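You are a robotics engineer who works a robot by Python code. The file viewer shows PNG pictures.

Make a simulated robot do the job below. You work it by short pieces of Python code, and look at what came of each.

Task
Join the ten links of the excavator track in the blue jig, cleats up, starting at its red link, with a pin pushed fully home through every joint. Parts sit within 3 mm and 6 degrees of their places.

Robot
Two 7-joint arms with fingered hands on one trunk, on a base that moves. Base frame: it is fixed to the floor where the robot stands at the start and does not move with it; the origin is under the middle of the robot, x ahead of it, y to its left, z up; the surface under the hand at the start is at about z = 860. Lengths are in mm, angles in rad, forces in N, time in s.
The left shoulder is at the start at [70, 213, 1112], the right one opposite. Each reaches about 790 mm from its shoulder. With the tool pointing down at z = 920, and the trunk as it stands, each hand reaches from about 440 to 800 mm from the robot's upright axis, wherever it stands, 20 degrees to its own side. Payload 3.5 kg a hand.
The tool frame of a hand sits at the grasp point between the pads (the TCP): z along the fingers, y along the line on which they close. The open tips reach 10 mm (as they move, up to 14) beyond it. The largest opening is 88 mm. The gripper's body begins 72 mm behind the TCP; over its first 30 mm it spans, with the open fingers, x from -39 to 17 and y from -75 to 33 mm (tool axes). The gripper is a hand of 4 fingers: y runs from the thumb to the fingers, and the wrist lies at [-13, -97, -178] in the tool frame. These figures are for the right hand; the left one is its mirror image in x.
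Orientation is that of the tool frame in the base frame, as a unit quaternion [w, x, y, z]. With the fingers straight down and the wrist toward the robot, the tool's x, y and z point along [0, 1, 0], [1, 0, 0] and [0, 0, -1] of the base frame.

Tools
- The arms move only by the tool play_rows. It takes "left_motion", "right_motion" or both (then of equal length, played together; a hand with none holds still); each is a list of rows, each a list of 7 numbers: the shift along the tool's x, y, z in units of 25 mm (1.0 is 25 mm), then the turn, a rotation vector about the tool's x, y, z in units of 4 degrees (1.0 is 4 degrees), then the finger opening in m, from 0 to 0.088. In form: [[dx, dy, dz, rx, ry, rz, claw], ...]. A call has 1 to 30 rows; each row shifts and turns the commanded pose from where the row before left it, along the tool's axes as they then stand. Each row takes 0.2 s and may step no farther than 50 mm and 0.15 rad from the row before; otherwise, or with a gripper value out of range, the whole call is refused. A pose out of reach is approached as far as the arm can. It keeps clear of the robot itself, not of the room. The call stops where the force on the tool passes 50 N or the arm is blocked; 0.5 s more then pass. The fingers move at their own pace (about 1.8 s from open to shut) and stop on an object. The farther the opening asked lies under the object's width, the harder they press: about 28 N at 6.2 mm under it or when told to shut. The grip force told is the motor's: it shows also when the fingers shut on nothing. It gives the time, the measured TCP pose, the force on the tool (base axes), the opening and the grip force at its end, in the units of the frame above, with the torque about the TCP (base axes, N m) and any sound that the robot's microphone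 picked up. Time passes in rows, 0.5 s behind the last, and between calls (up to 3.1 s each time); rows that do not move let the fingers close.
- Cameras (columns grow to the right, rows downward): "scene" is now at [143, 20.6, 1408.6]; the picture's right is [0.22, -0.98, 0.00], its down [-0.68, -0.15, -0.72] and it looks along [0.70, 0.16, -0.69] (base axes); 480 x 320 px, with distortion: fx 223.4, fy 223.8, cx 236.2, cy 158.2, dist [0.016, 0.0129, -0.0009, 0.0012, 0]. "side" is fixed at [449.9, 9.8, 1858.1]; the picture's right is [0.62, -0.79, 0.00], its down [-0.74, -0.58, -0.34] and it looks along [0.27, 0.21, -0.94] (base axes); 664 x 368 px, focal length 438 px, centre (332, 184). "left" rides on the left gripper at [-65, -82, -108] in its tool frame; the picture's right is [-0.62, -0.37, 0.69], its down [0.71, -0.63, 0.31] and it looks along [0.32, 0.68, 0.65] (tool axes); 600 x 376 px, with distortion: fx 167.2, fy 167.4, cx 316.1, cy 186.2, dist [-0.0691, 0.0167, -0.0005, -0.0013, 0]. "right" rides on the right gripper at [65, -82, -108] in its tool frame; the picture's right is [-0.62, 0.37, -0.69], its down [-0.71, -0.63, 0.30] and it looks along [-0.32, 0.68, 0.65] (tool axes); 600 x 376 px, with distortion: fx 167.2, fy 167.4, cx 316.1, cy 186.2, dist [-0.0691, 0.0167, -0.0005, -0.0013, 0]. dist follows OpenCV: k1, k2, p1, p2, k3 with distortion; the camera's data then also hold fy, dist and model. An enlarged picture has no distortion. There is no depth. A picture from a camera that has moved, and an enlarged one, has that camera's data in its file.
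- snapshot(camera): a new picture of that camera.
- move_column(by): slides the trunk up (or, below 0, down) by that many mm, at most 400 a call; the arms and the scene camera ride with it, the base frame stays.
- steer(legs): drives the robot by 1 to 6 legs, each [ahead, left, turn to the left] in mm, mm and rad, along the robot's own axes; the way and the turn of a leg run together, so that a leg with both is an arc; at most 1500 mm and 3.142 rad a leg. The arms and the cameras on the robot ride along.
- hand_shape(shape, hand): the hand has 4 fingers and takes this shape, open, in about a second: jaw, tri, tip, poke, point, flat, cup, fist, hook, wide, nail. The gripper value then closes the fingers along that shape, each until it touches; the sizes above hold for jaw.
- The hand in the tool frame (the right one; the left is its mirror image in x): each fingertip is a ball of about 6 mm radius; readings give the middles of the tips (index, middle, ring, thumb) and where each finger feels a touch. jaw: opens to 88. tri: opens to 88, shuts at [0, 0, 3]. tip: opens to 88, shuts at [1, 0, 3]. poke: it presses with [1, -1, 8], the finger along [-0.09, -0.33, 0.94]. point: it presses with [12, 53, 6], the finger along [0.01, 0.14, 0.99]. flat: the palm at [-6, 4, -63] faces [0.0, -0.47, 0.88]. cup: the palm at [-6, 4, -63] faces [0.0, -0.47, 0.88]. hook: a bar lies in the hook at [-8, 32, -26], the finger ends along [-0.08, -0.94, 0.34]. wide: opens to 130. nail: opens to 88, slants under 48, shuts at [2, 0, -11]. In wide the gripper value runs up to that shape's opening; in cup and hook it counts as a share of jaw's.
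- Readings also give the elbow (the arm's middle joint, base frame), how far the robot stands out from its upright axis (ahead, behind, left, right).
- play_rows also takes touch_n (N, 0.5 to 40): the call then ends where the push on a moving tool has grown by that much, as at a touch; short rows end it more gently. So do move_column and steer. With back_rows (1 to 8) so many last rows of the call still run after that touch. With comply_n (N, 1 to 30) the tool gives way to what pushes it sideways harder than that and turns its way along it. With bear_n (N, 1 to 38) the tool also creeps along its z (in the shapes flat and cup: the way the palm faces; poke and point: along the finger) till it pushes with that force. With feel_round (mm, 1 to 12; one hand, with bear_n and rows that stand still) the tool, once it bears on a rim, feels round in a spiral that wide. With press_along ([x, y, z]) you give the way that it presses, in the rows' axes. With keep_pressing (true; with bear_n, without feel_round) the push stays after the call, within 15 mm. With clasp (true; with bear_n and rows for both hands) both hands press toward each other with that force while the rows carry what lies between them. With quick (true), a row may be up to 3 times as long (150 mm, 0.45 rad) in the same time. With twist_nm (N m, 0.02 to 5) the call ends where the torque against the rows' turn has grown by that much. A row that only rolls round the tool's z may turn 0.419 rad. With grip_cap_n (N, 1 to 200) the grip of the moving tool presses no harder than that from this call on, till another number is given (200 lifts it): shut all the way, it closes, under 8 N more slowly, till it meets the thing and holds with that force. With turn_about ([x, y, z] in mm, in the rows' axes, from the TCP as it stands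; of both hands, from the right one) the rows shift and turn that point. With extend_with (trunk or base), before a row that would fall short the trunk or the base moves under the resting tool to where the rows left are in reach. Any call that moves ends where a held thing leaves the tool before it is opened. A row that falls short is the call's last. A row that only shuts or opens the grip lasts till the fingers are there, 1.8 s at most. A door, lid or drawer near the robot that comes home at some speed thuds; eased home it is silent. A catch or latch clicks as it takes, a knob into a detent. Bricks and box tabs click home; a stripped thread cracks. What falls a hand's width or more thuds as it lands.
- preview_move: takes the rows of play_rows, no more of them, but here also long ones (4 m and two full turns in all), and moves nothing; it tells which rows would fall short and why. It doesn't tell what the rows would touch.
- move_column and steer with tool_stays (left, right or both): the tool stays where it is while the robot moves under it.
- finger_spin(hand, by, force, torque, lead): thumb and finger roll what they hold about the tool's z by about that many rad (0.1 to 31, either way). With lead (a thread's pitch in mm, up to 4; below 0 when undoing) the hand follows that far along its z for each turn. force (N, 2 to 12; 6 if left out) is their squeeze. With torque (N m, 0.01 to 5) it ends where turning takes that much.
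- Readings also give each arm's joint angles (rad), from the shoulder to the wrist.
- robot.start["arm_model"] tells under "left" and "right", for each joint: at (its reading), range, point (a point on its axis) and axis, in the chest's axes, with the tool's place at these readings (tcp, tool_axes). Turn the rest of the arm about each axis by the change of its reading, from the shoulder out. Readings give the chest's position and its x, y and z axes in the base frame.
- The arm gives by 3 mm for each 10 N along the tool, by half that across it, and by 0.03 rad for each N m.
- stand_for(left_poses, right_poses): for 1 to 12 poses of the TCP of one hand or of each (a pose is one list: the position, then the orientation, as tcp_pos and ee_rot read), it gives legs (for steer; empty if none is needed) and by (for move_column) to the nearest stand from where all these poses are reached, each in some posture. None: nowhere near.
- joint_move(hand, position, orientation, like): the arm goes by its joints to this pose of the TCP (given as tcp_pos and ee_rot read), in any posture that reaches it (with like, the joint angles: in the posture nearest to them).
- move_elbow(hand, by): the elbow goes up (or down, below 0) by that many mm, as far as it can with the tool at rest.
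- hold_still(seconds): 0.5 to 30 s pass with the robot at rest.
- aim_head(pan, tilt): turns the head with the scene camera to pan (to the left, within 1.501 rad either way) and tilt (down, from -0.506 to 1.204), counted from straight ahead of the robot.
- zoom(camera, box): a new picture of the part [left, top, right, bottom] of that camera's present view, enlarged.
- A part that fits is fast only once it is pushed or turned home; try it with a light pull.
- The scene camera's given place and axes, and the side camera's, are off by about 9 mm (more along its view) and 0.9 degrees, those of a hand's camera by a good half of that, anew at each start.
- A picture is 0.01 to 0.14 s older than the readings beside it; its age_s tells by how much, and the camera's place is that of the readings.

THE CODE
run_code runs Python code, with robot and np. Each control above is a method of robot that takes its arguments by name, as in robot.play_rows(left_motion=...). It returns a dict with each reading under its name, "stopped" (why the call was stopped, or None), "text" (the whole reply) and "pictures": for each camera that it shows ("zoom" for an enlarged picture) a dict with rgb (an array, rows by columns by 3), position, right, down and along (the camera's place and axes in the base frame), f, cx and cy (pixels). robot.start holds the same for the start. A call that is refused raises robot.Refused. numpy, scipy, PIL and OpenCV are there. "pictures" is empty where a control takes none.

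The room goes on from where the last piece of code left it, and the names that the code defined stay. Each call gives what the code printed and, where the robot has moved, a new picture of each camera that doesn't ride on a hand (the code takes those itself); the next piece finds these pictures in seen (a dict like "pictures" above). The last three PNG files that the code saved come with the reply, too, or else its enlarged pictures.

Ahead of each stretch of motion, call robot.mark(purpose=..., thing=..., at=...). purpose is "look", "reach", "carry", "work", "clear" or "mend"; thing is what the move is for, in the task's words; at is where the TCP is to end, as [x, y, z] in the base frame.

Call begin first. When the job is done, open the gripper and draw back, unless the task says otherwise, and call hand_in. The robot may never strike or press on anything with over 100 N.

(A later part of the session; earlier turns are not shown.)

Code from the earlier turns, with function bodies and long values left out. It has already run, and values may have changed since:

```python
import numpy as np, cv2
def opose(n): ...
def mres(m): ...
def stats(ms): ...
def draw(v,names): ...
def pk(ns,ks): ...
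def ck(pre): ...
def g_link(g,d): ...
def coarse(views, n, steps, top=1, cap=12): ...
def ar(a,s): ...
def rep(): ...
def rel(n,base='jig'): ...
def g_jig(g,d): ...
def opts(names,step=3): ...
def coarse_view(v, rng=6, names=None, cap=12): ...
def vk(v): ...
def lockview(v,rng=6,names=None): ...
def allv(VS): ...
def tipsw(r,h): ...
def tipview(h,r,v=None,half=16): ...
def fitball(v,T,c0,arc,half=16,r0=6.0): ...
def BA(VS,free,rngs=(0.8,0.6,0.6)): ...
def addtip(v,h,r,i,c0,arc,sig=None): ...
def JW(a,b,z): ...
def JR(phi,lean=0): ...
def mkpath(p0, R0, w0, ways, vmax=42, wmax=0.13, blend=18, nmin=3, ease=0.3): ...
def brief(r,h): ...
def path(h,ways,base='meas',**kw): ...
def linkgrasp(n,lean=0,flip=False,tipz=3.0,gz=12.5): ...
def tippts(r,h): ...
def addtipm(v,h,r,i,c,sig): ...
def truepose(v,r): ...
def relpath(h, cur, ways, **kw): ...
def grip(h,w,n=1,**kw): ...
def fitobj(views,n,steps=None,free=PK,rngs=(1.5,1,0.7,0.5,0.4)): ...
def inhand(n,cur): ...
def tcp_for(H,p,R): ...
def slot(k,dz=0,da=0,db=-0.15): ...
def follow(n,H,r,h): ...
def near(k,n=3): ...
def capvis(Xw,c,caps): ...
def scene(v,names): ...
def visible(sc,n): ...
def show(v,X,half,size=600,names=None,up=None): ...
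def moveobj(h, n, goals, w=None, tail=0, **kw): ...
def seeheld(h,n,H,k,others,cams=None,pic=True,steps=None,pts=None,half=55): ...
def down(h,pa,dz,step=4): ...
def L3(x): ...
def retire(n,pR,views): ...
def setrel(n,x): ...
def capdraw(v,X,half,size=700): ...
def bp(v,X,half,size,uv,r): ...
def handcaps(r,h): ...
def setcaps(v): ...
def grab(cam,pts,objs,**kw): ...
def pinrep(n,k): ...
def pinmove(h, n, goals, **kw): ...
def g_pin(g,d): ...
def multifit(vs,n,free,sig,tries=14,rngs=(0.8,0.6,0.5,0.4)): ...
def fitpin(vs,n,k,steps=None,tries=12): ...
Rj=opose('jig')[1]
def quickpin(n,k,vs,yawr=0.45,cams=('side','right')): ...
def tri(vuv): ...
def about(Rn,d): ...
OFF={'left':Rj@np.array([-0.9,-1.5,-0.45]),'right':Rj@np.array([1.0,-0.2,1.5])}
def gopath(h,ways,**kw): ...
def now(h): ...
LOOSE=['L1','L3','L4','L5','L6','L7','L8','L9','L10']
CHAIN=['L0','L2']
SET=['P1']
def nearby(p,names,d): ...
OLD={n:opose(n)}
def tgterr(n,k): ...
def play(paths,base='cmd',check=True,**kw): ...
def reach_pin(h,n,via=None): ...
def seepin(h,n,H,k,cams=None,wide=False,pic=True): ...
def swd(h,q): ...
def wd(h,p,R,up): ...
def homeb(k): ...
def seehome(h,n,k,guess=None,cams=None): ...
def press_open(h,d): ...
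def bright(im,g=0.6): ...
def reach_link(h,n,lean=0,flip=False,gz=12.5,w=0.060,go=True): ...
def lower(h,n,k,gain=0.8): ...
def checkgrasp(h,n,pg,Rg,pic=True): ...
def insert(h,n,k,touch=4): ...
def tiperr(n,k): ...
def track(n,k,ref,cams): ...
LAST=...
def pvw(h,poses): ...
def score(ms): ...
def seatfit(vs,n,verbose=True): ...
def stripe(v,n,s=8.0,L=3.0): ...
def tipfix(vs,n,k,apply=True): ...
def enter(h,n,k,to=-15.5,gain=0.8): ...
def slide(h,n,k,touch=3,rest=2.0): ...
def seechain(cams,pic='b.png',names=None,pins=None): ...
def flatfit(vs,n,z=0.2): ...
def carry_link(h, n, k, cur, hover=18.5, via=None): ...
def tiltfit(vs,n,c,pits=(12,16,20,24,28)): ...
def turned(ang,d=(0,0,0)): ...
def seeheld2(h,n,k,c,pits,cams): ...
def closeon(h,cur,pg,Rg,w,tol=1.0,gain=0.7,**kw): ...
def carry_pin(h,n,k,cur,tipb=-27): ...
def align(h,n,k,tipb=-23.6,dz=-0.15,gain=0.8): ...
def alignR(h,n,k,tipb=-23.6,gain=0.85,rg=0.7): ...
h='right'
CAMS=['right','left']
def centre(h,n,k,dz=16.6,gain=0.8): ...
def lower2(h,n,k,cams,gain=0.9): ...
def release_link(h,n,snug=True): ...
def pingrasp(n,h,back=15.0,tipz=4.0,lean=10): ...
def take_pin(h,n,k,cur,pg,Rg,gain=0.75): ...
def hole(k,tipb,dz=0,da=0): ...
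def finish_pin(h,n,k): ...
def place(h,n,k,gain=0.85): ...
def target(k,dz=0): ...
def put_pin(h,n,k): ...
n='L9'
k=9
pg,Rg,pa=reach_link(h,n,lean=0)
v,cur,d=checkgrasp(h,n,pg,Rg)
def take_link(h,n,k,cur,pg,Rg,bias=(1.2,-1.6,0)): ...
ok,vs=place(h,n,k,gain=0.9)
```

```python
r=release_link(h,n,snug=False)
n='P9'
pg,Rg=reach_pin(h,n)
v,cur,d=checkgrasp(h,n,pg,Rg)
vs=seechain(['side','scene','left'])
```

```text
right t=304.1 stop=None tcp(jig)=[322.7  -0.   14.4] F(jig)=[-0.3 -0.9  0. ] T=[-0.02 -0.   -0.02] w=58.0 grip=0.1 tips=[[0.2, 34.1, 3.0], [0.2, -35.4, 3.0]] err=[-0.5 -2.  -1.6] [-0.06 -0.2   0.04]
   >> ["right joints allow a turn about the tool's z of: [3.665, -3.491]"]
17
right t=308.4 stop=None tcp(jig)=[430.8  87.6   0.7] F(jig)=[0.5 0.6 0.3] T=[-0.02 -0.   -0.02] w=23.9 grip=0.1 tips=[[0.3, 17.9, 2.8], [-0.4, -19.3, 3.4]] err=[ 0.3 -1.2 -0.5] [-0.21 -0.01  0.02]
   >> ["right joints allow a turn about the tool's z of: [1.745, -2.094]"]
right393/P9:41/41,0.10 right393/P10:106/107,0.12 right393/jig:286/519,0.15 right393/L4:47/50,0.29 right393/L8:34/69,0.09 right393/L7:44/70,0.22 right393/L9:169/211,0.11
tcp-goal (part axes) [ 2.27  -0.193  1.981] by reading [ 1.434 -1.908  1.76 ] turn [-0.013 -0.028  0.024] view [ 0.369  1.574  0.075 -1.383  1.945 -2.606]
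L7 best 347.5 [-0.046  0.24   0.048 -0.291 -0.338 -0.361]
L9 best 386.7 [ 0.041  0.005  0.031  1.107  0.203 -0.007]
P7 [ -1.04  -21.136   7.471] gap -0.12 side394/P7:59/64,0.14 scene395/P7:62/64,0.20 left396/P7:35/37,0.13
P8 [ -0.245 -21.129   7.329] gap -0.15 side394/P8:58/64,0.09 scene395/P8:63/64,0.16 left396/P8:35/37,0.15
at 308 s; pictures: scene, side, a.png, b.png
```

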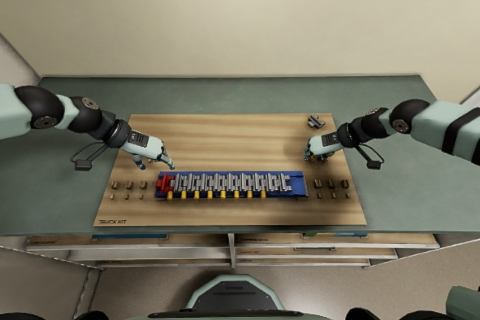

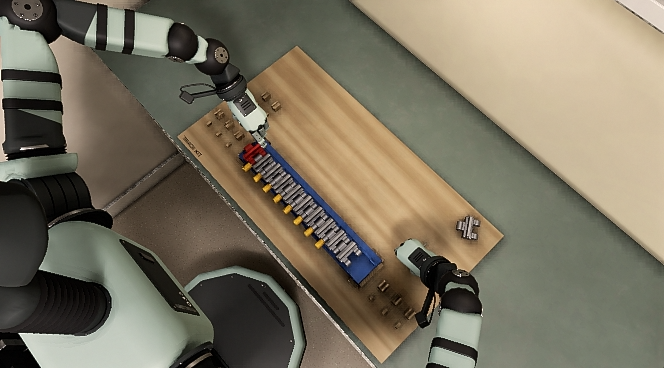

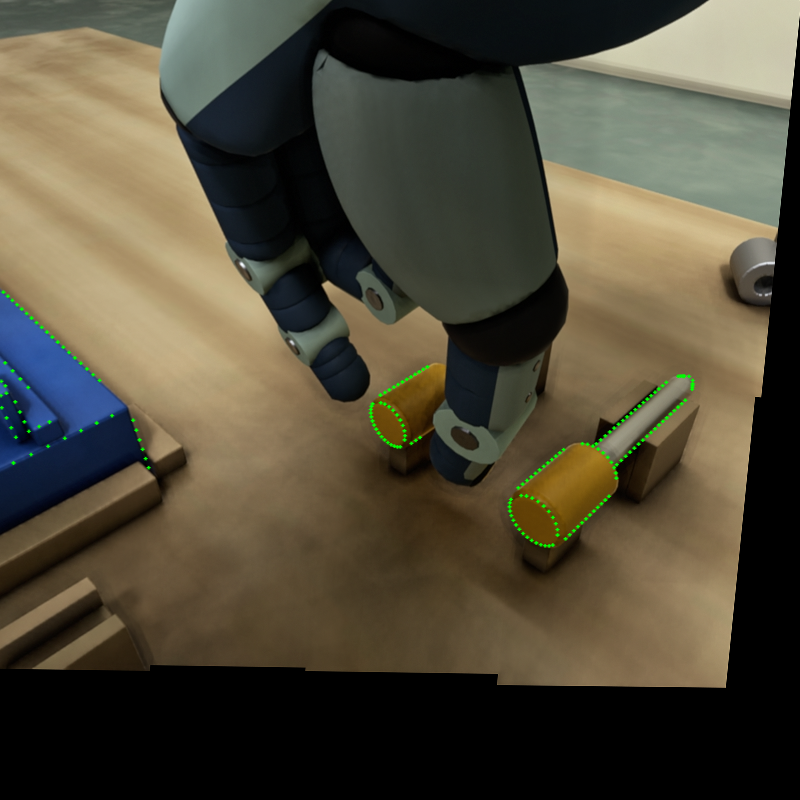

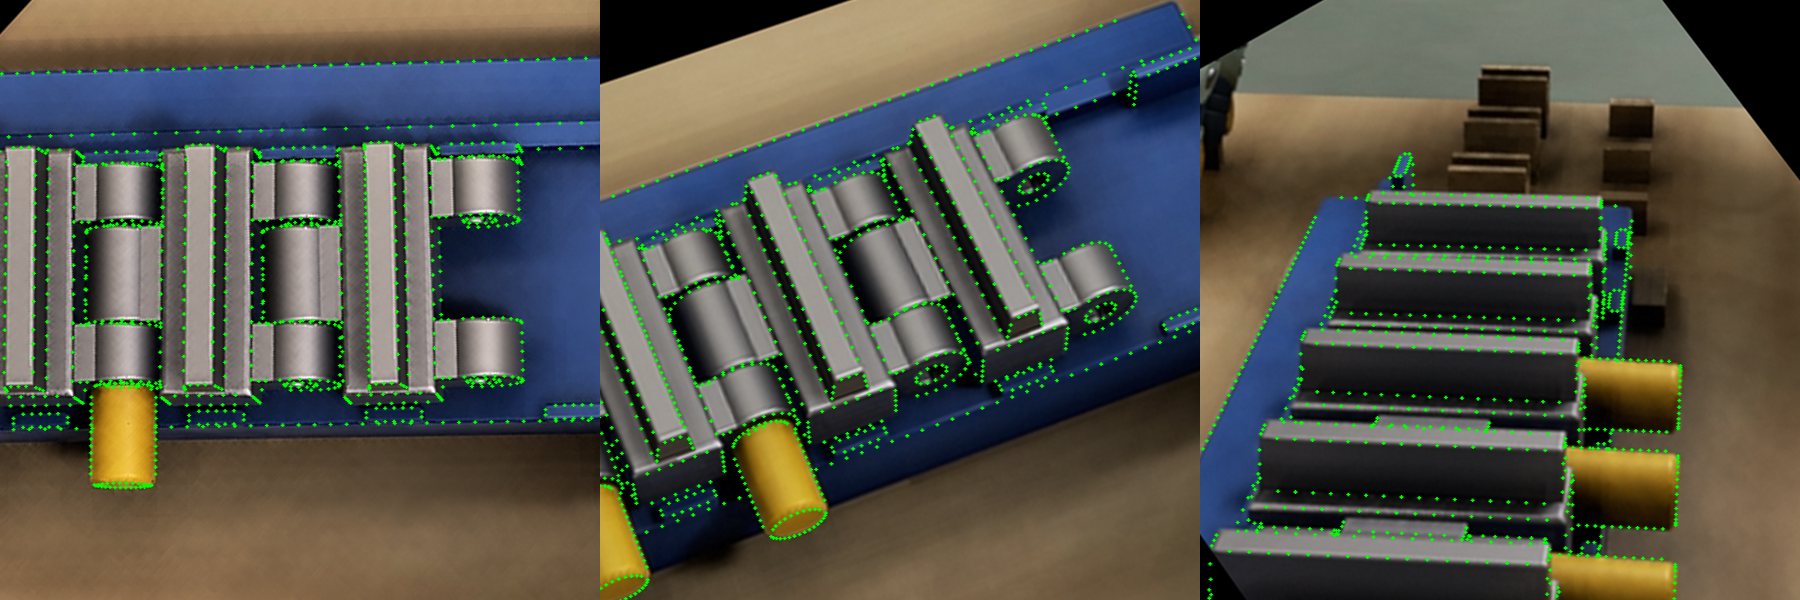

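```python
vs=take_pin(h,n,k,cur,pg,Rg,gain=0.8)
e=tipfix(vs,n,k)
cur=truepose(vs[0],LAST); p,R=opose(n); print('15 behind in hand',cur[1].T@(p-15*R[:,1]-cur[0]),'axis',cur[1].T@R[:,1])
```

```text
right t=310.1 stop=None tcp(jig)=[427.9  87.6  -2. ] F(jig)=[ 1.5  0.6 -0.1] T=[-0.01 -0.01 -0.01] w=9.3 grip=4.7 tips=[[1.0, 11.7, 3.3], [-0.3, -11.5, 3.6]] err=[-0.9 -1.3 -1.6] [-0.21 -0.01  0.02]
   >> ['right_touch: [[0.9, 7.3, 1.9], -, -, [0.6, -4.8, 1.7]]', "right joints allow a turn about the tool's z of: [1.745, -2.094]"]
14 tip path: [429 148  -3] [429 148   9] [429 145  27] [426 117  28] [423  84  28] [419  51  28] [416  18  28] [413 -15  28] [397 -34  26] [364 -34  23] [335 -34  19] [314 -34  16] [307 -30  10] [306 -27   8]
right t=313.3 stop=None tcp(jig)=[303.6 -87.   11.8] F(jig)=[-0.7 -0.4 -0.1] T=[ 0.02 -0.02  0.03] w=9.1 grip=5.3 tips=[[1.0, 11.7, 3.3], [-0.4, -10.2, 3.5]] err=[-1.8 -0.9 -0.9] [-0.29  0.07  0.12]
   >> ['right_touch: [[0.8, 7.9, 3.2], -, -, [0.6, -5.9, 3.3]]', "right joints allow a turn about the tool's z of: [0.175, -1.745]"]
[np.float64(133.9), np.float64(134.8), np.float64(134.7)] right397/P9:44/44,0.09 side398/P9:36/38,0.13 left399/P9:88/95,0.08
P9 tip da=-0.74 b=-27.89 z=7.11 | rear da=-1.76 b=-90.98 z=7.97 | face b=-70.48 yaw=-0.9 up=-0.8
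hole da [-0.102 -0.     8.1  ]
stripe side -0.35 (w 1.9, 245) other 1.15 (w 1.2, 230)
tip off hole [ -0.594 -27.891  -1.007]
15 behind in hand [ 0.179 -0.313  1.901] axis [-0.973 -0.02   0.229]
at 313 s; pictures: scene, side, a.png, b.png
```

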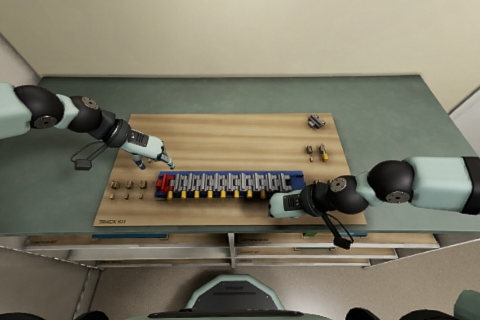

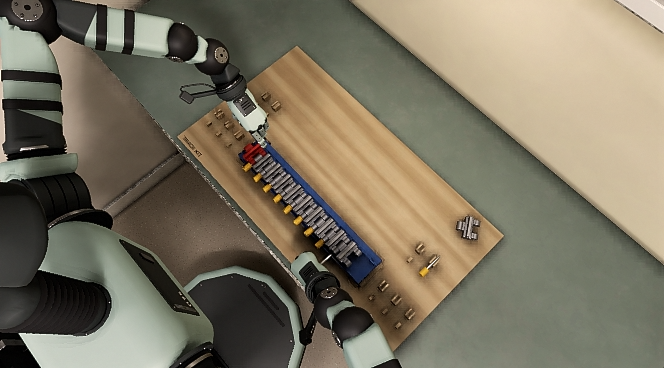

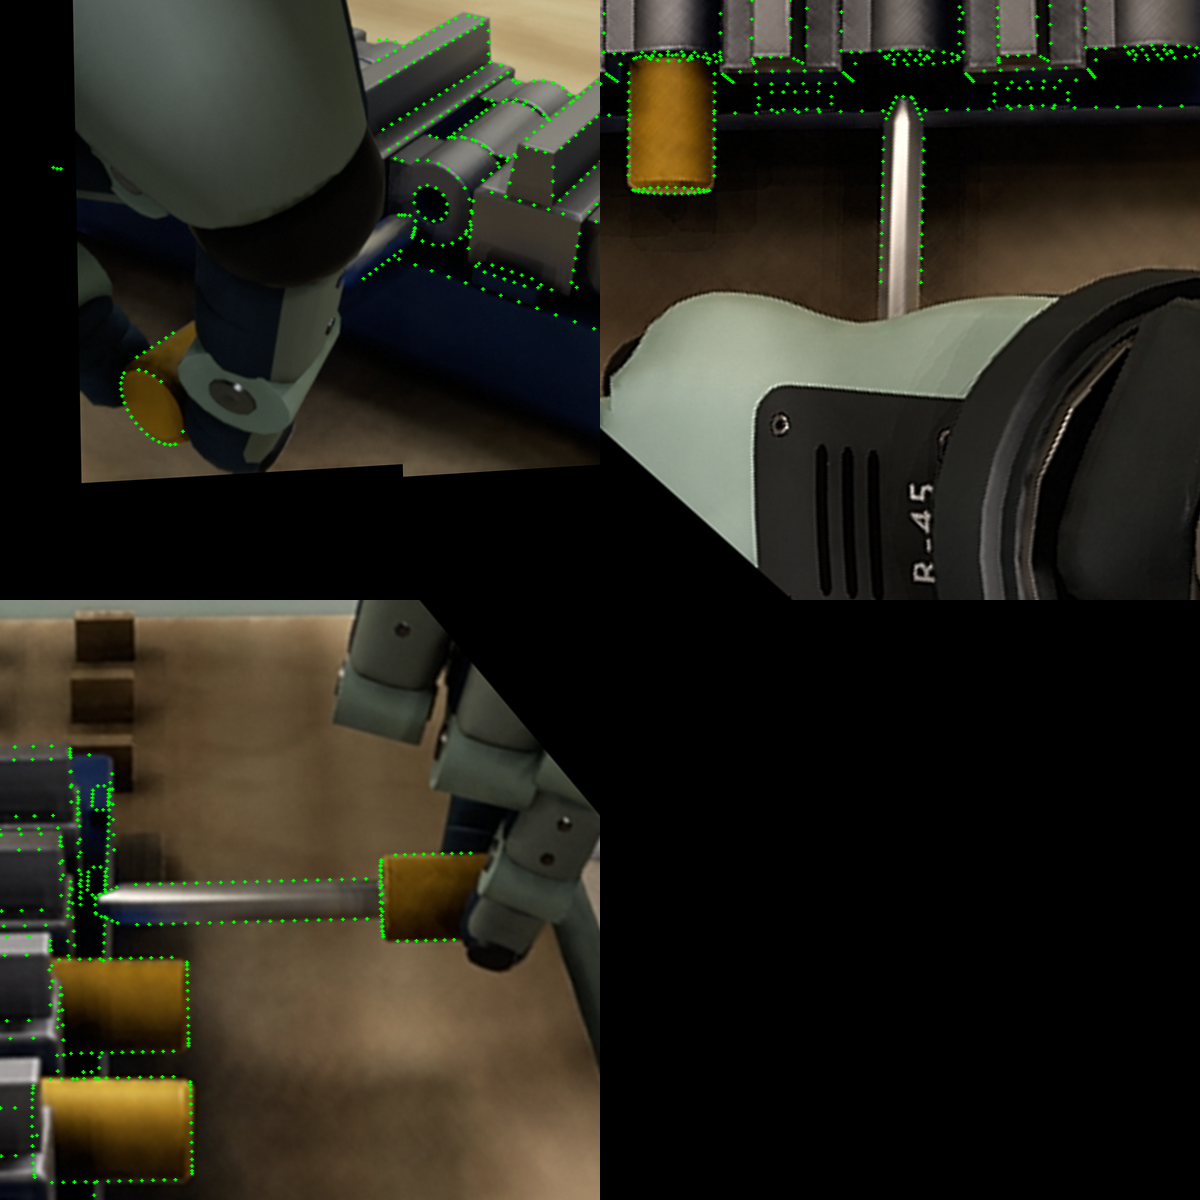

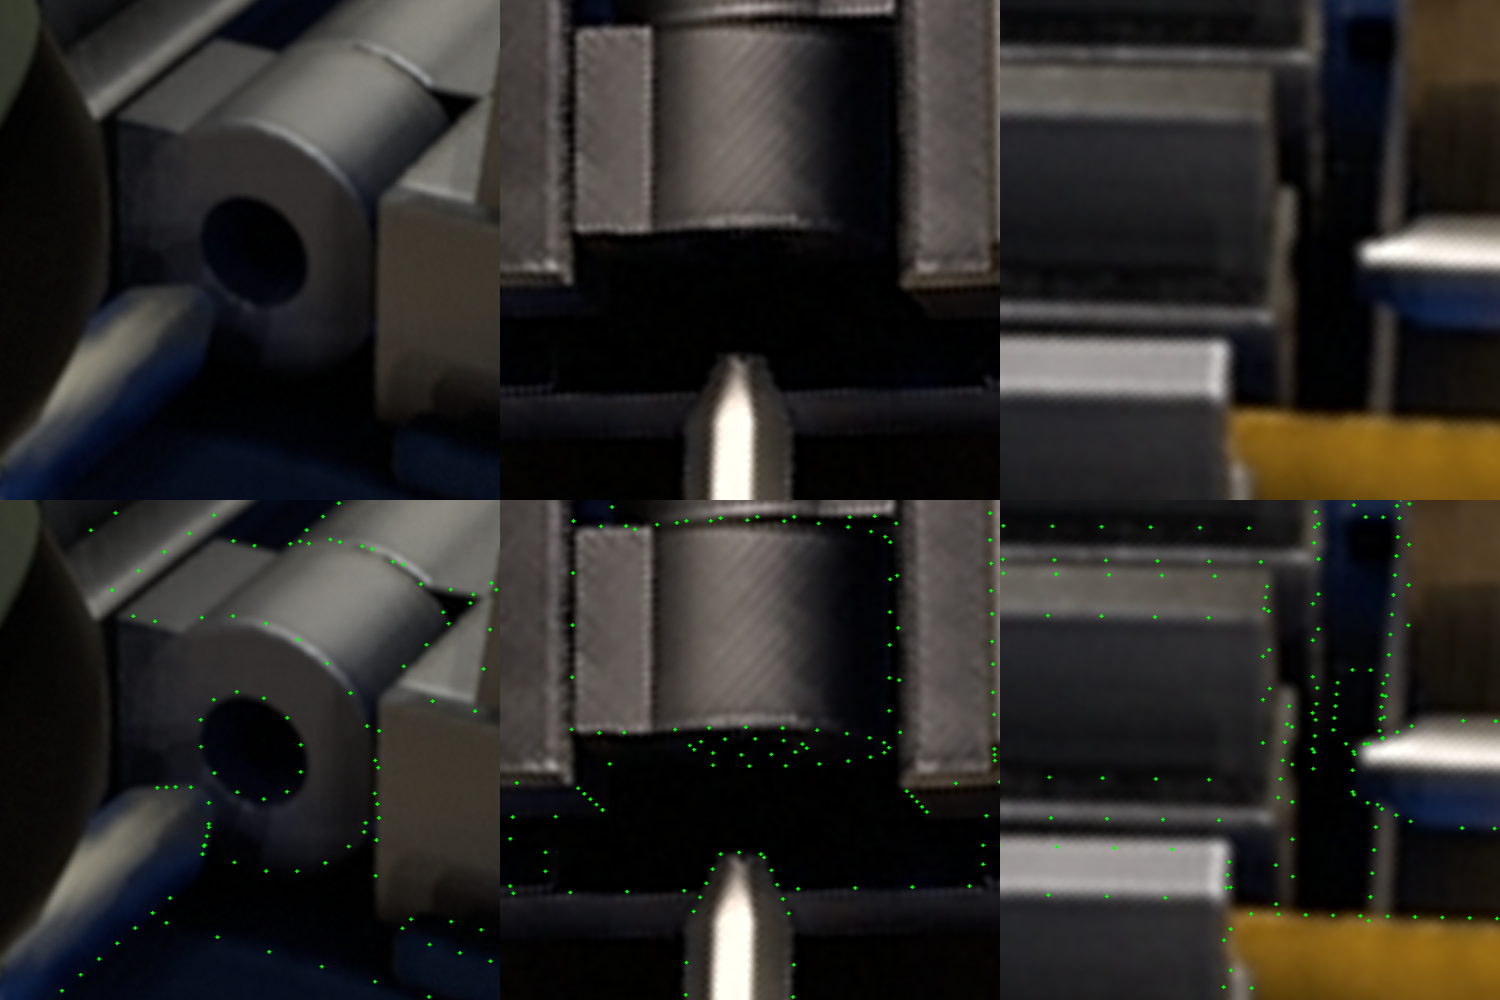

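```python
def put_pin(h,n,k):
    vs=align(h,n,k,tipb=-23.4,dz=-0.15,gain=0.75); e=tiperr(n,k)
    if np.hypot(e[0],e[2])>1.3: print('OFF AT MOUTH'); return False
    e=enter(h,n,k,to=-15.5,gain=0.9); print(e)
    if e[1]<-18.2 or np.hypot(e[0],e[2])>1.6: print('NOT ENTERED'); return False
    return finish_pin(h,n,k)
print(put_pin(h,n,k))
```

```text
right t=314.2 stop=None tcp(jig)=[305.7 -83.1  14.6] F(jig)=[ 0.3  0.2 -0.4] T=[-0.01  0.02 -0.02] w=9.1 grip=5.3 tips=[[1.0, 11.7, 3.3], [-0.5, -9.9, 3.5]] err=[-0.1 -1.5  1.3] [-0.29  0.07  0.12]
   >> ['right_touch: [[0.7, 7.5, 3.5], -, -, [0.1, -6.0, 3.6]]', "right joints allow a turn about the tool's z of: [0.175, -1.745]"]
[np.float64(114.2), np.float64(99.3), np.float64(114.3)] right400/P9:42/43,0.16 side401/P9:37/38,0.13 left402/P9:81/86,0.10
P9 tip da=-1.29 b=-23.58 z=8.03 | rear da=-0.39 b=-86.68 z=8.57 | face b=-66.18 yaw=0.8 up=-0.5
hole da [-0.102 -0.     8.1  ]
stripe side -0.30 (w 1.9, 246) other 1.23 (w 1.2, 211)
tip off hole [ -1.093 -23.583  -0.117]
right t=315.2 stop=None tcp(jig)=[306.4 -75.   14.4] F(jig)=[-0.4 -0.3  0.2] T=[ 0.01  0.01 -0.01] w=9.1 grip=4.6 tips=[[1.0, 11.7, 3.3], [-0.5, -9.9, 3.5]] err=[-0.4 -1.5  1. ] [-0.29  0.07  0.12]
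   >> ['right_touch: [[1.3, 6.2, 3.4], -, -, [-0.8, -5.6, 3.0]]', "right joints allow a turn about the tool's z of: [0.349, -1.745]"]
right403/P9:35/35,0.12 side404/P9:21/23,0.09 left405/P9:72/74,0.09
P9 tip da=-0.32 b=-15.64 z=7.78 | rear da=1.04 b=-78.73 z=8.42 | face b=-58.23 yaw=1.2 up=-0.6
[ -0.218 -15.645  -0.32 ]
head off [1.024 0.261]
right t=317.1 stop=None tcp(jig)=[304.4 -39.9  13.3] F(jig)=[ 0.2 -0.1 -0.6] T=[-0.   -0.04 -0.02] w=9.1 grip=4.5 tips=[[1.0, 11.7, 3.3], [0.6, -9.7, 2.9]] err=[-1.4 -0.8  0.2] [-0.41  0.06  0.12]
   >> ['right_touch: [[0.8, 6.5, 3.3], -, -, [-0.7, -6.2, 2.7]]', "right joints allow a turn about the tool's z of: [0.698, -1.745]"]
travel 35.1 of 34.4
right406/P9:26/26,0.08 left408/P9:24/26,0.19
P9 face [ -0.303 -23.998   8.785] home -21.85
right t=317.9 stop=None tcp(jig)=[304.6 -37.1  14.6] F(jig)=[-0.1 -2.4 -0.9] T=[-0.04 -0.01 -0.02] w=9.1 grip=4.9 tips=[[1.0, 11.7, 3.3], [0.6, -9.7, 2.9]] err=[-1.3 -2.   1.5] [-0.29  0.07  0.12]
   >> ['right_touch: [[1.3, 6.7, 2.5], -, -, [-0.2, -6.2, 3.3]]', "right joints allow a turn about the tool's z of: [0.873, -1.745]"]
right t=319.8 stop=None tcp(jig)=[305.7 -39.3  13.9] F(jig)=[-0.5 -0.1 -0.1] T=[ 0.05 -0.01  0.01] w=17.5 grip=0.0 tips=[[-0.4, 15.3, 3.1], [-0.3, -16.3, 3.0]] err=[-0.2 -1.2 -0.2] [-0.29  0.07  0.12]
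   >> ["right joints allow a turn about the tool's z of: [0.873, -1.745]"]
right409/P9:35/35,0.08 left411/P9:14/14,0.12
P9 face [  0.85  -21.38    7.042] home -21.85
True
at 320 s; pictures: scene, side, b.png, a.png
```

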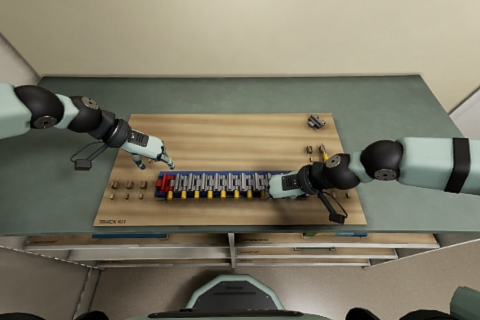

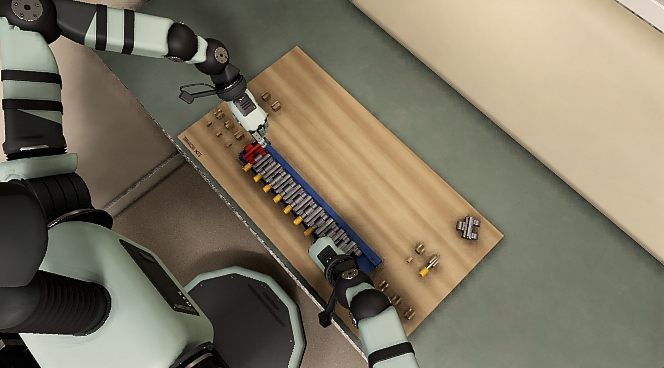

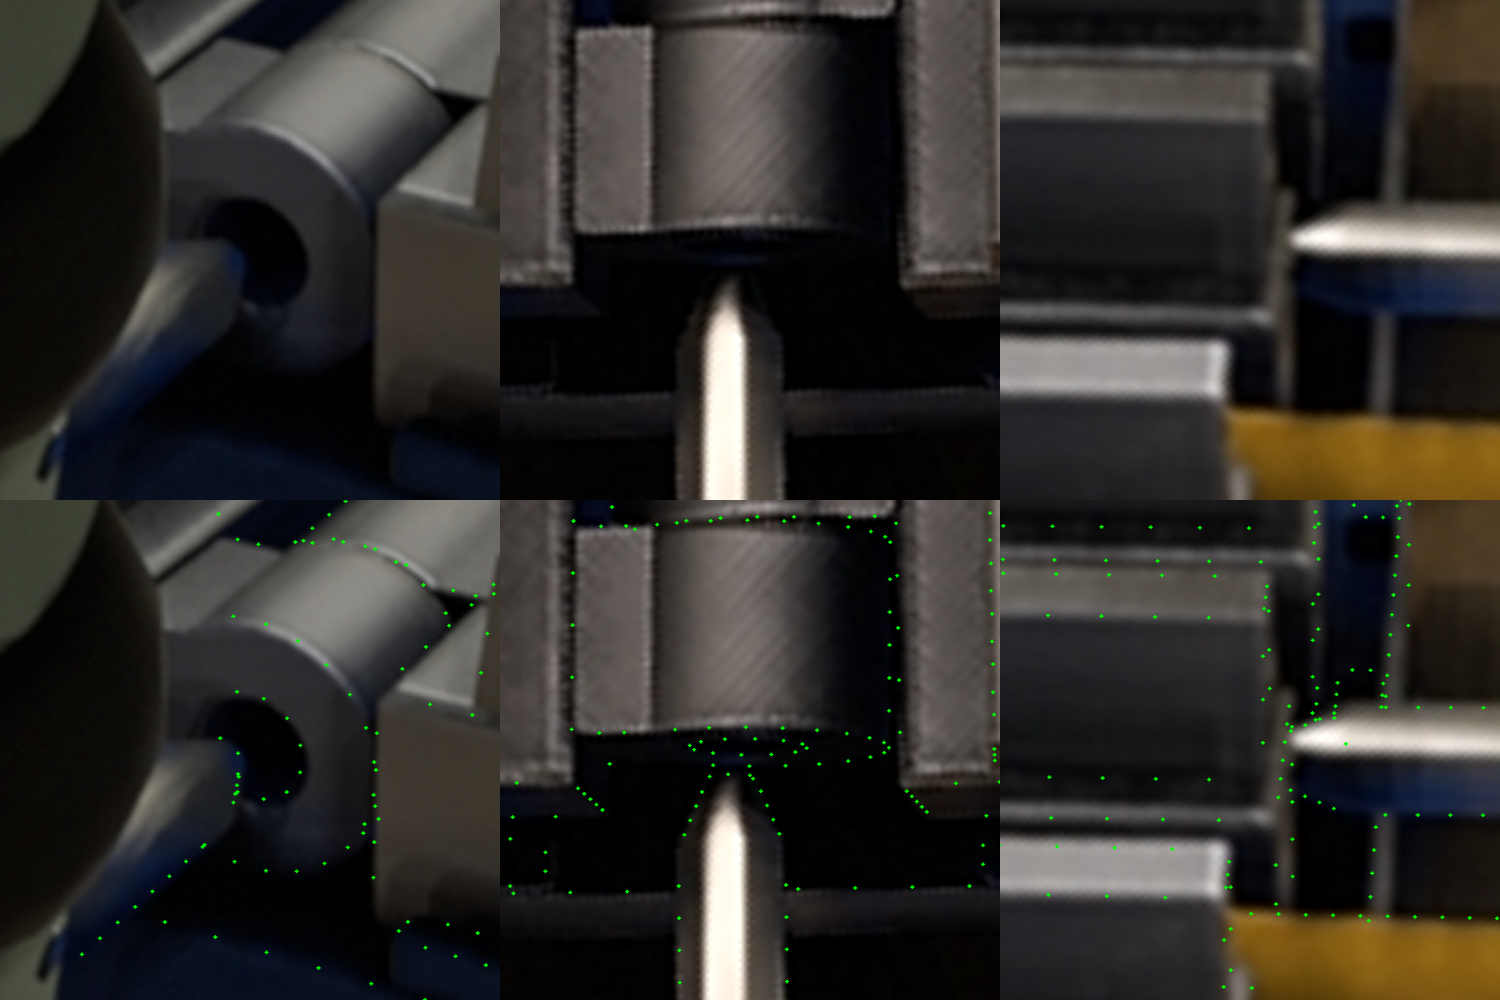

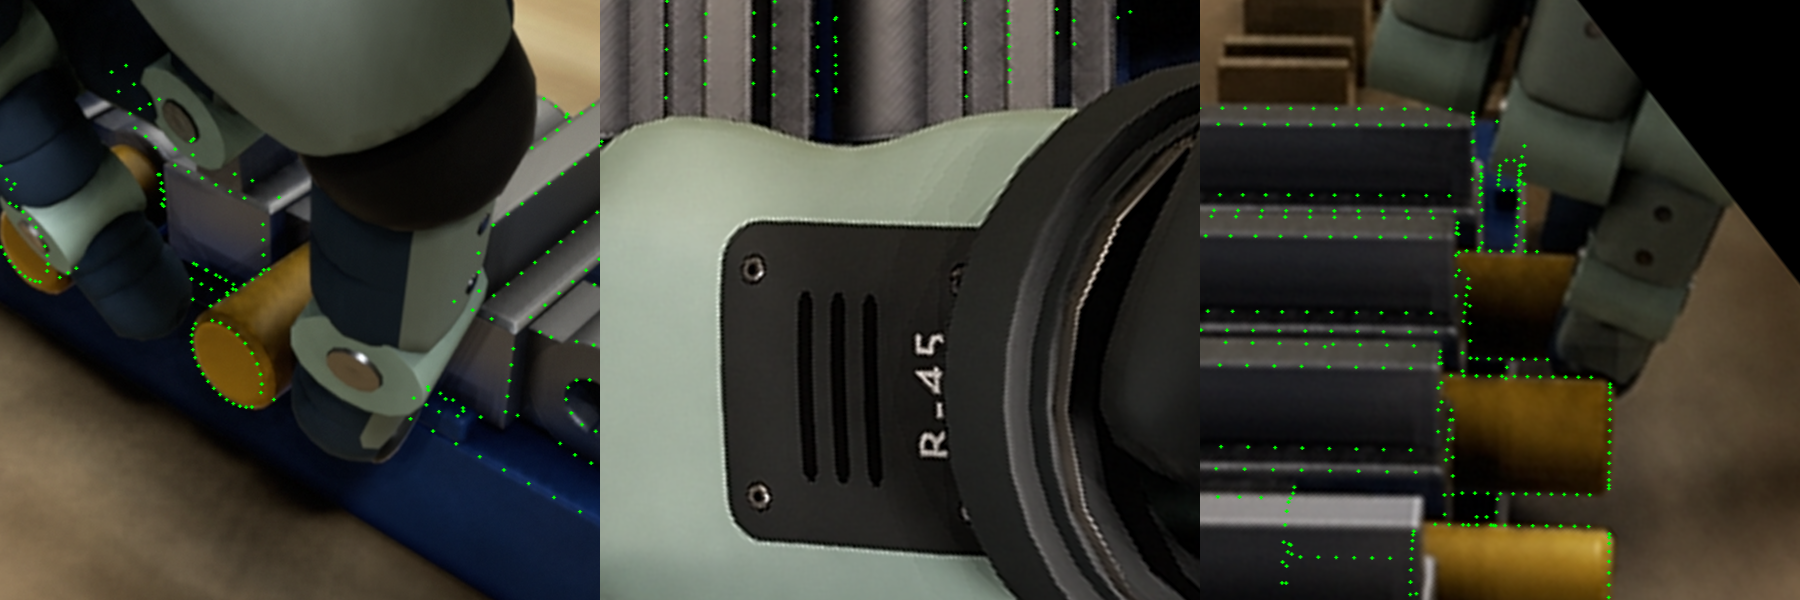

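```python
n='L10'; k=10
pg,Rg,pa=reach_link(h,n,lean=0)
v,cur,d=checkgrasp(h,n,pg,Rg)
vs=seechain(['side','scene','left'])
```

```text
15
right t=323.5 stop=None tcp(jig)=[467.6 242.9  -6.1] F(jig)=[-0.2 -0.4  0.2] T=[ 0.02 -0.01  0.  ] w=61.8 grip=0.0 tips=[[0.2, 34.9, 4.5], [-0.5, -35.5, 2.6]] err=[-3.  -0.4 -1.5] [0.2  0.16 0.38]
   >> ["right joints allow a turn about the tool's z of: [1.571, -0.524]"]
right412/L10:166/171,0.09 right412/P10:41/45,0.08
tcp-goal (part axes) [-1.675 -0.021 -1.335] by reading [-3.069  0.71  -0.221] turn [0.133 0.042 0.535] view [ 0.129  1.88   0.663  0.603 -2.454 -2.316]
L7 best 313.1 [-0.719  0.724  0.247  0.071 -0.07  -0.037]
L9 best 373.8 [-0.589  0.21   0.077  0.187  0.076  0.215]
P8 [ -0.276 -21.399   7.44 ] gap 0.12 side413/P8:60/64,0.13 scene414/P8:64/64,0.11 left415/P8:36/38,0.26
P9 [ -0.693 -21.401   7.421] gap 0.15 side413/P9:60/64,0.14 scene414/P9:54/64,0.08 left415/P9:36/38,0.22
at 323 s; pictures: scene, side, a.png, b.png
```

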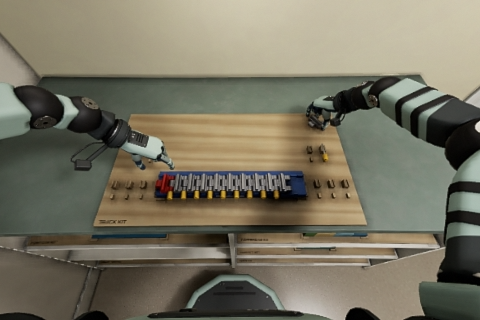

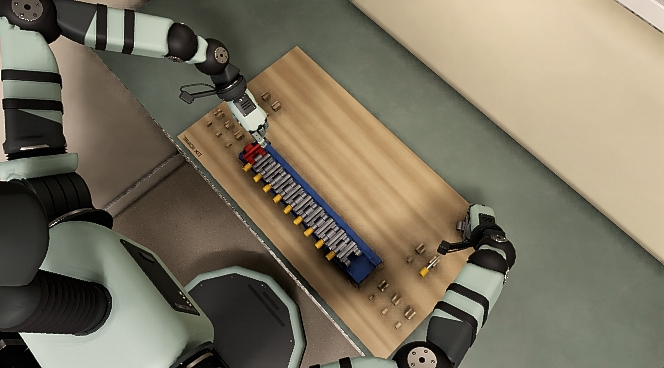

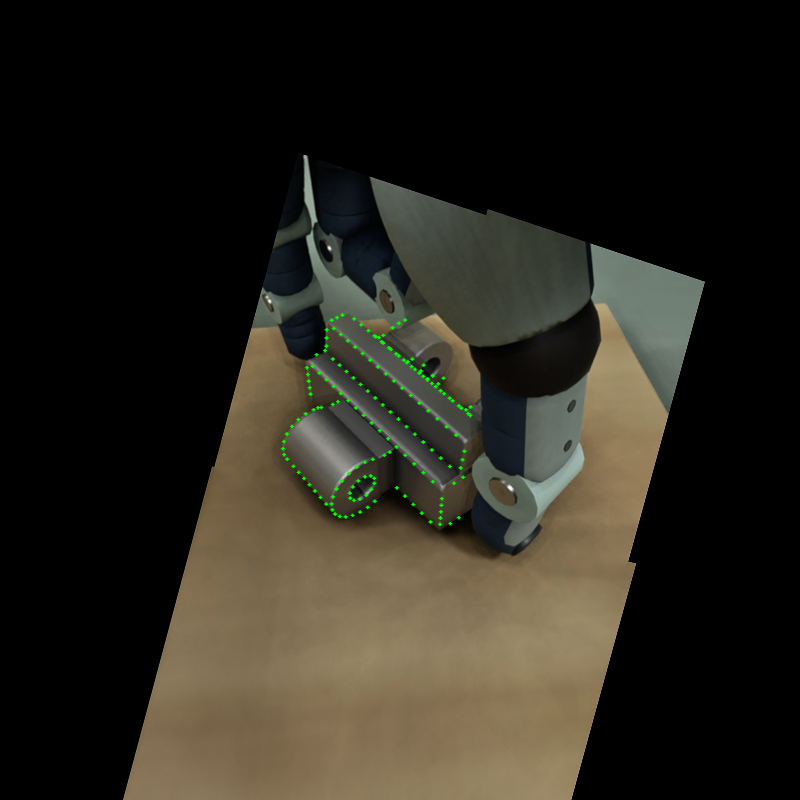

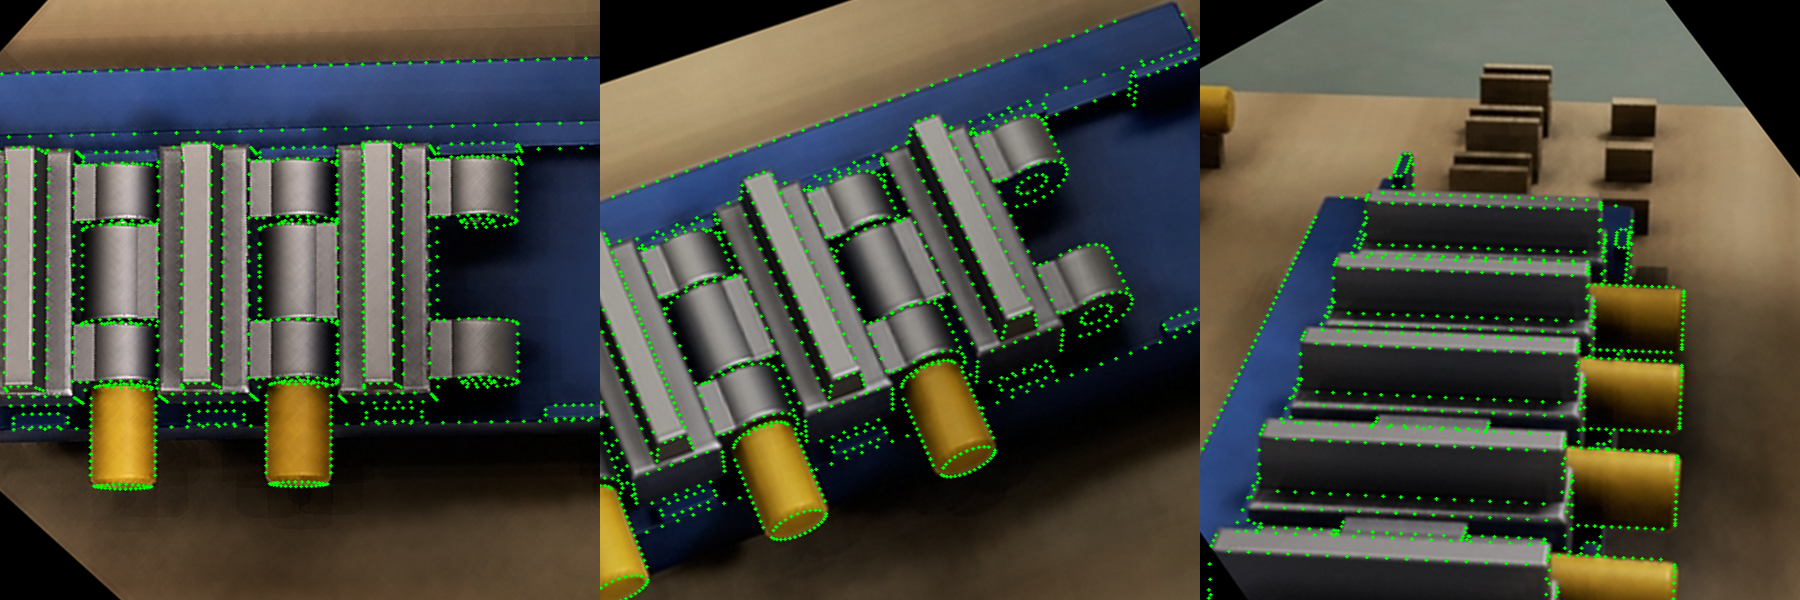

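```python
vs=take_link(h,n,k,cur,pg,Rg,bias=(1.6,-1.4,0.5))
```

```text
right t=325.1 stop=None tcp(jig)=[470.2 244.9  -4.2] F(jig)=[-0.3  0.   0.6] T=[ 0.02  0.   -0.02] w=38.8 grip=7.2 tips=[[0.3, 27.5, 3.1], [0.4, -28.3, 2.4]] err=[-1.4  0.9 -0.5] [0.09 0.21 0.38]
   >> ['right_touch: [[-0.5, 24.3, 2.7], -, -, [0.5, -26.1, 3.2]]', "right joints allow a turn about the tool's z of: [1.571, -0.524]"]
link y in hand -0.0, tips middle -0.4
13
right t=328.3 stop=None tcp(jig)=[358.9   0.7  38.2] F(jig)=[ 0.3 -0.5 -1. ] T=[ 0.03 -0.   -0.03] w=44.1 grip=7.6 tips=[[0.0, 28.4, 3.6], [0.1, -30.0, 2.8]] err=[-0.3 -0.7  0.9] [-0.06  0.04  0.37]
   >> ['right_touch: [[0.4, 24.3, 4.5], -, -, [-0.7, -26.8, 3.0]]', "right joints allow a turn about the tool's z of: [3.665, -3.316]"]
right416/L10:162/175,0.07 left417/L10:153/163,0.29
L10 in jig [359.23   -0.62   20.809   0.443   0.925  -0.066]
off target [-0.57  -0.819 20.509] turn (a,b,z) [-0.069  0.925  0.444]
at 328 s; pictures: scene, side, a.png
```

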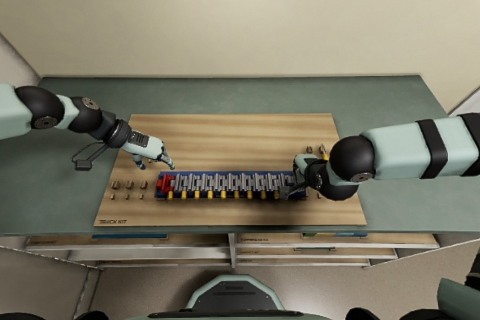

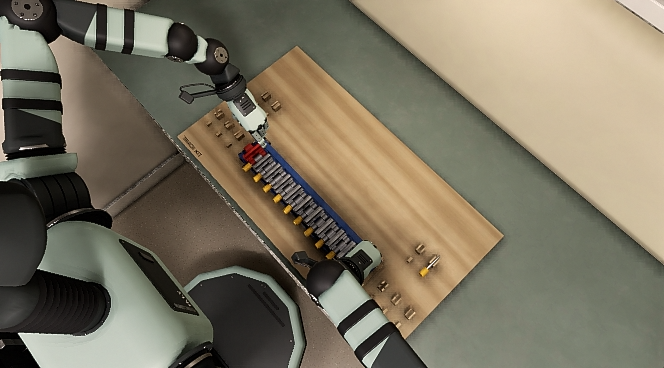

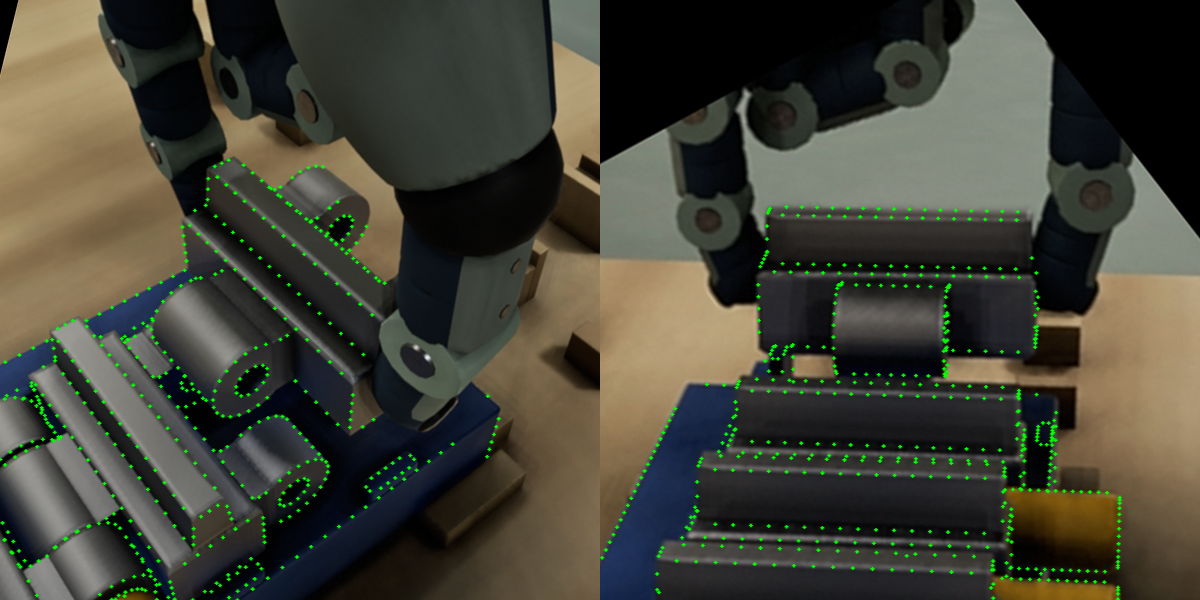

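```python
ok,vs=place(h,n,k,gain=0.85); print(ok)
```

```text
right t=329.2 stop=None tcp(jig)=[359.5   0.2  32.7] F(jig)=[ 0.8  0.3 -0.5] T=[ 0.02 -0.04  0.01] w=44.1 grip=8.0 tips=[[0.0, 28.4, 3.6], [0.1, -30.0, 2.8]] err=[ 0.  -1.9 -0.9] [-0.31  0.27  0.2 ]
   >> ['right_touch: [[-0.3, 24.0, 4.4], -, -, [-0.2, -25.7, 3.3]]', "right joints allow a turn about the tool's z of: [3.665, -3.316]"]
right418/L10:162/183,0.10 left419/L10:140/153,0.26
L10 in jig [359.822   0.243  15.792  -0.032   0.329  -0.246]
off target [ 0.022  0.044 15.492] turn (a,b,z) [-0.246  0.33  -0.031]
right t=330.4 stop=None tcp(jig)=[359.8   0.8  27.7] F(jig)=[ 0.2 -0.5 -1.4] T=[-0.03 -0.    0.  ] w=44.1 grip=7.8 tips=[[0.0, 28.4, 3.6], [0.1, -30.0, 2.8]] err=[ 0.4 -1.2 -1. ] [-0.31  0.27  0.2 ]
   >> ['right_touch: [[0.6, 24.8, 4.2], -, -, [0.3, -26.0, 2.9]]', "right joints allow a turn about the tool's z of: [3.665, 0.0]"]
right420/L10:144/175,0.15 left421/L10:119/130,0.33
L10 in jig [360.361   0.613   9.587   0.209   0.395   0.423]
off target [0.561 0.413 9.287] turn (a,b,z) [0.422 0.396 0.208]
right t=331.4 stop=None tcp(jig)=[358.3   0.8  18.2] F(jig)=[-0.2 -1.2  1. ] T=[ 0.02  0.   -0.01] w=43.3 grip=8.0 tips=[[0.0, 28.4, 3.6], [0.1, -30.0, 2.8]] err=[-0.7 -1.  -0.1] [-0.31  0.27  0.32]
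   >> ['right_touch: [[-0.7, 24.5, 4.6], -, -, [0.5, -25.5, 3.2]]', "right joints allow a turn about the tool's z of: [3.665, 0.0]"]
right422/L10:123/133,0.15 left423/L10:89/89,0.14
L10 in jig [359.446  -0.585   1.399   0.036  -0.518  -0.378]
off target [-0.354 -0.784  1.099] turn (a,b,z) [-0.378 -0.519  0.034]
True
at 331 s; pictures: scene, side, a.png
```

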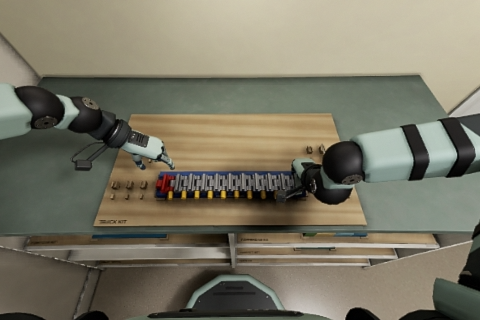

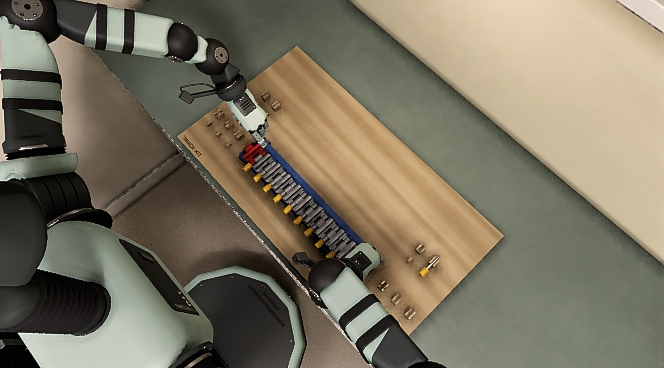

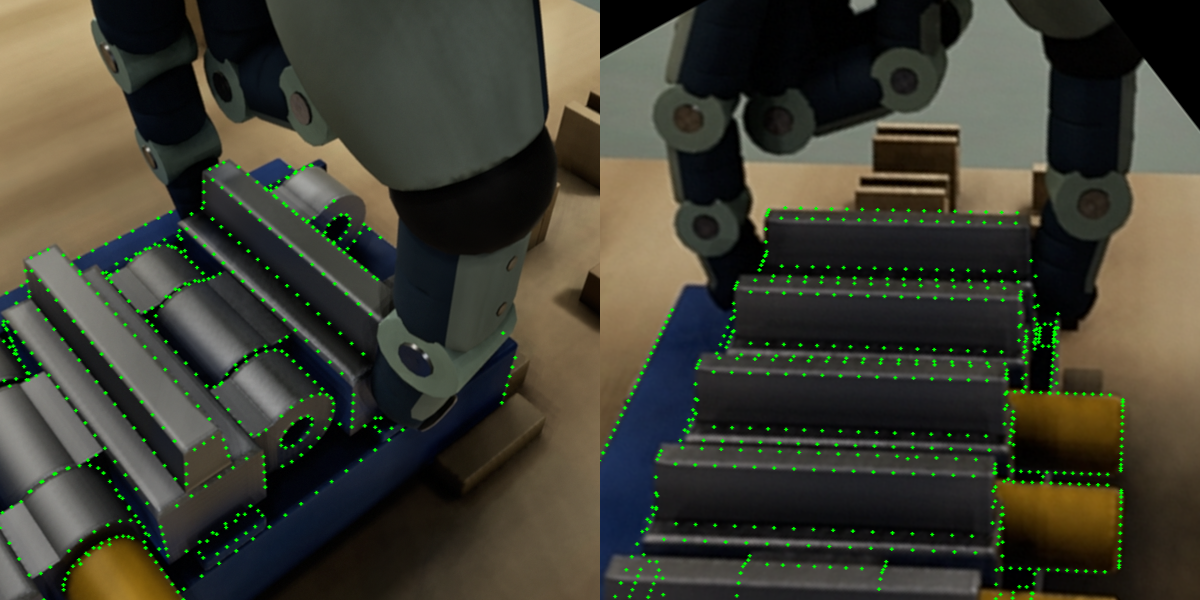

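```python
r=release_link(h,n,snug=False)
n='P10'
pg,Rg=reach_pin(h,n)
v,cur,d=checkgrasp(h,n,pg,Rg)
vs=seechain(['side','scene','left'])
```

```text
right t=332.9 stop=None tcp(jig)=[358.5   0.6  18.3] F(jig)=[-0.1 -0.2 -0.3] T=[ 0.03  0.   -0.02] w=60.1 grip=0.1 tips=[[0.3, 34.0, 3.4], [0.3, -35.1, 3.4]] err=[-0.6 -1.2 -0. ] [-0.31  0.27  0.32]
   >> ["right joints allow a turn about the tool's z of: [3.665, 0.0]"]
17
right t=336.9 stop=None tcp(jig)=[470.   88.1  -0.3] F(jig)=[ 0.1 -0.3  0.1] T=[-0.02  0.01 -0.01] w=23.3 grip=0.0 tips=[[-0.1, 17.0, 3.4], [0.3, -19.0, 2.1]] err=[ 0.  -1.2 -1.1] [-0.21 -0.03  0.25]
   >> ["right joints allow a turn about the tool's z of: [1.92, -2.094]"]
right424/P10:41/41,0.11 right424/jig:246/493,0.18 right424/L8:41/46,0.22 right424/L7:59/69,0.34 right424/L9:40/63,0.31 right424/L10:177/211,0.11
tcp-goal (part axes) [-0.705 -0.271  1.864] by reading [ 0.743 -1.378  0.76 ] turn [-0.252 -0.103  0.297] view [ 2.166 -0.227  0.807  0.301 -1.583 -0.62 ]
L9 best 338.7 [-0.506 -0.109  0.583 -0.426  0.38  -0.26 ]
L10 best 369.5 [-0.489 -0.25  -0.048  0.173  0.299 -0.212]
P8 [ -0.065 -21.128   7.212] gap -0.15 side425/P8:59/64,0.10 scene426/P8:63/64,0.14 left427/P8:35/37,0.12
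P9 [ -0.552 -21.111   7.307] gap -0.14 side425/P9:58/64,0.09 scene426/P9:63/64,0.11 left427/P9:35/37,0.18
at 337 s; pictures: scene, side, a.png, b.png
```

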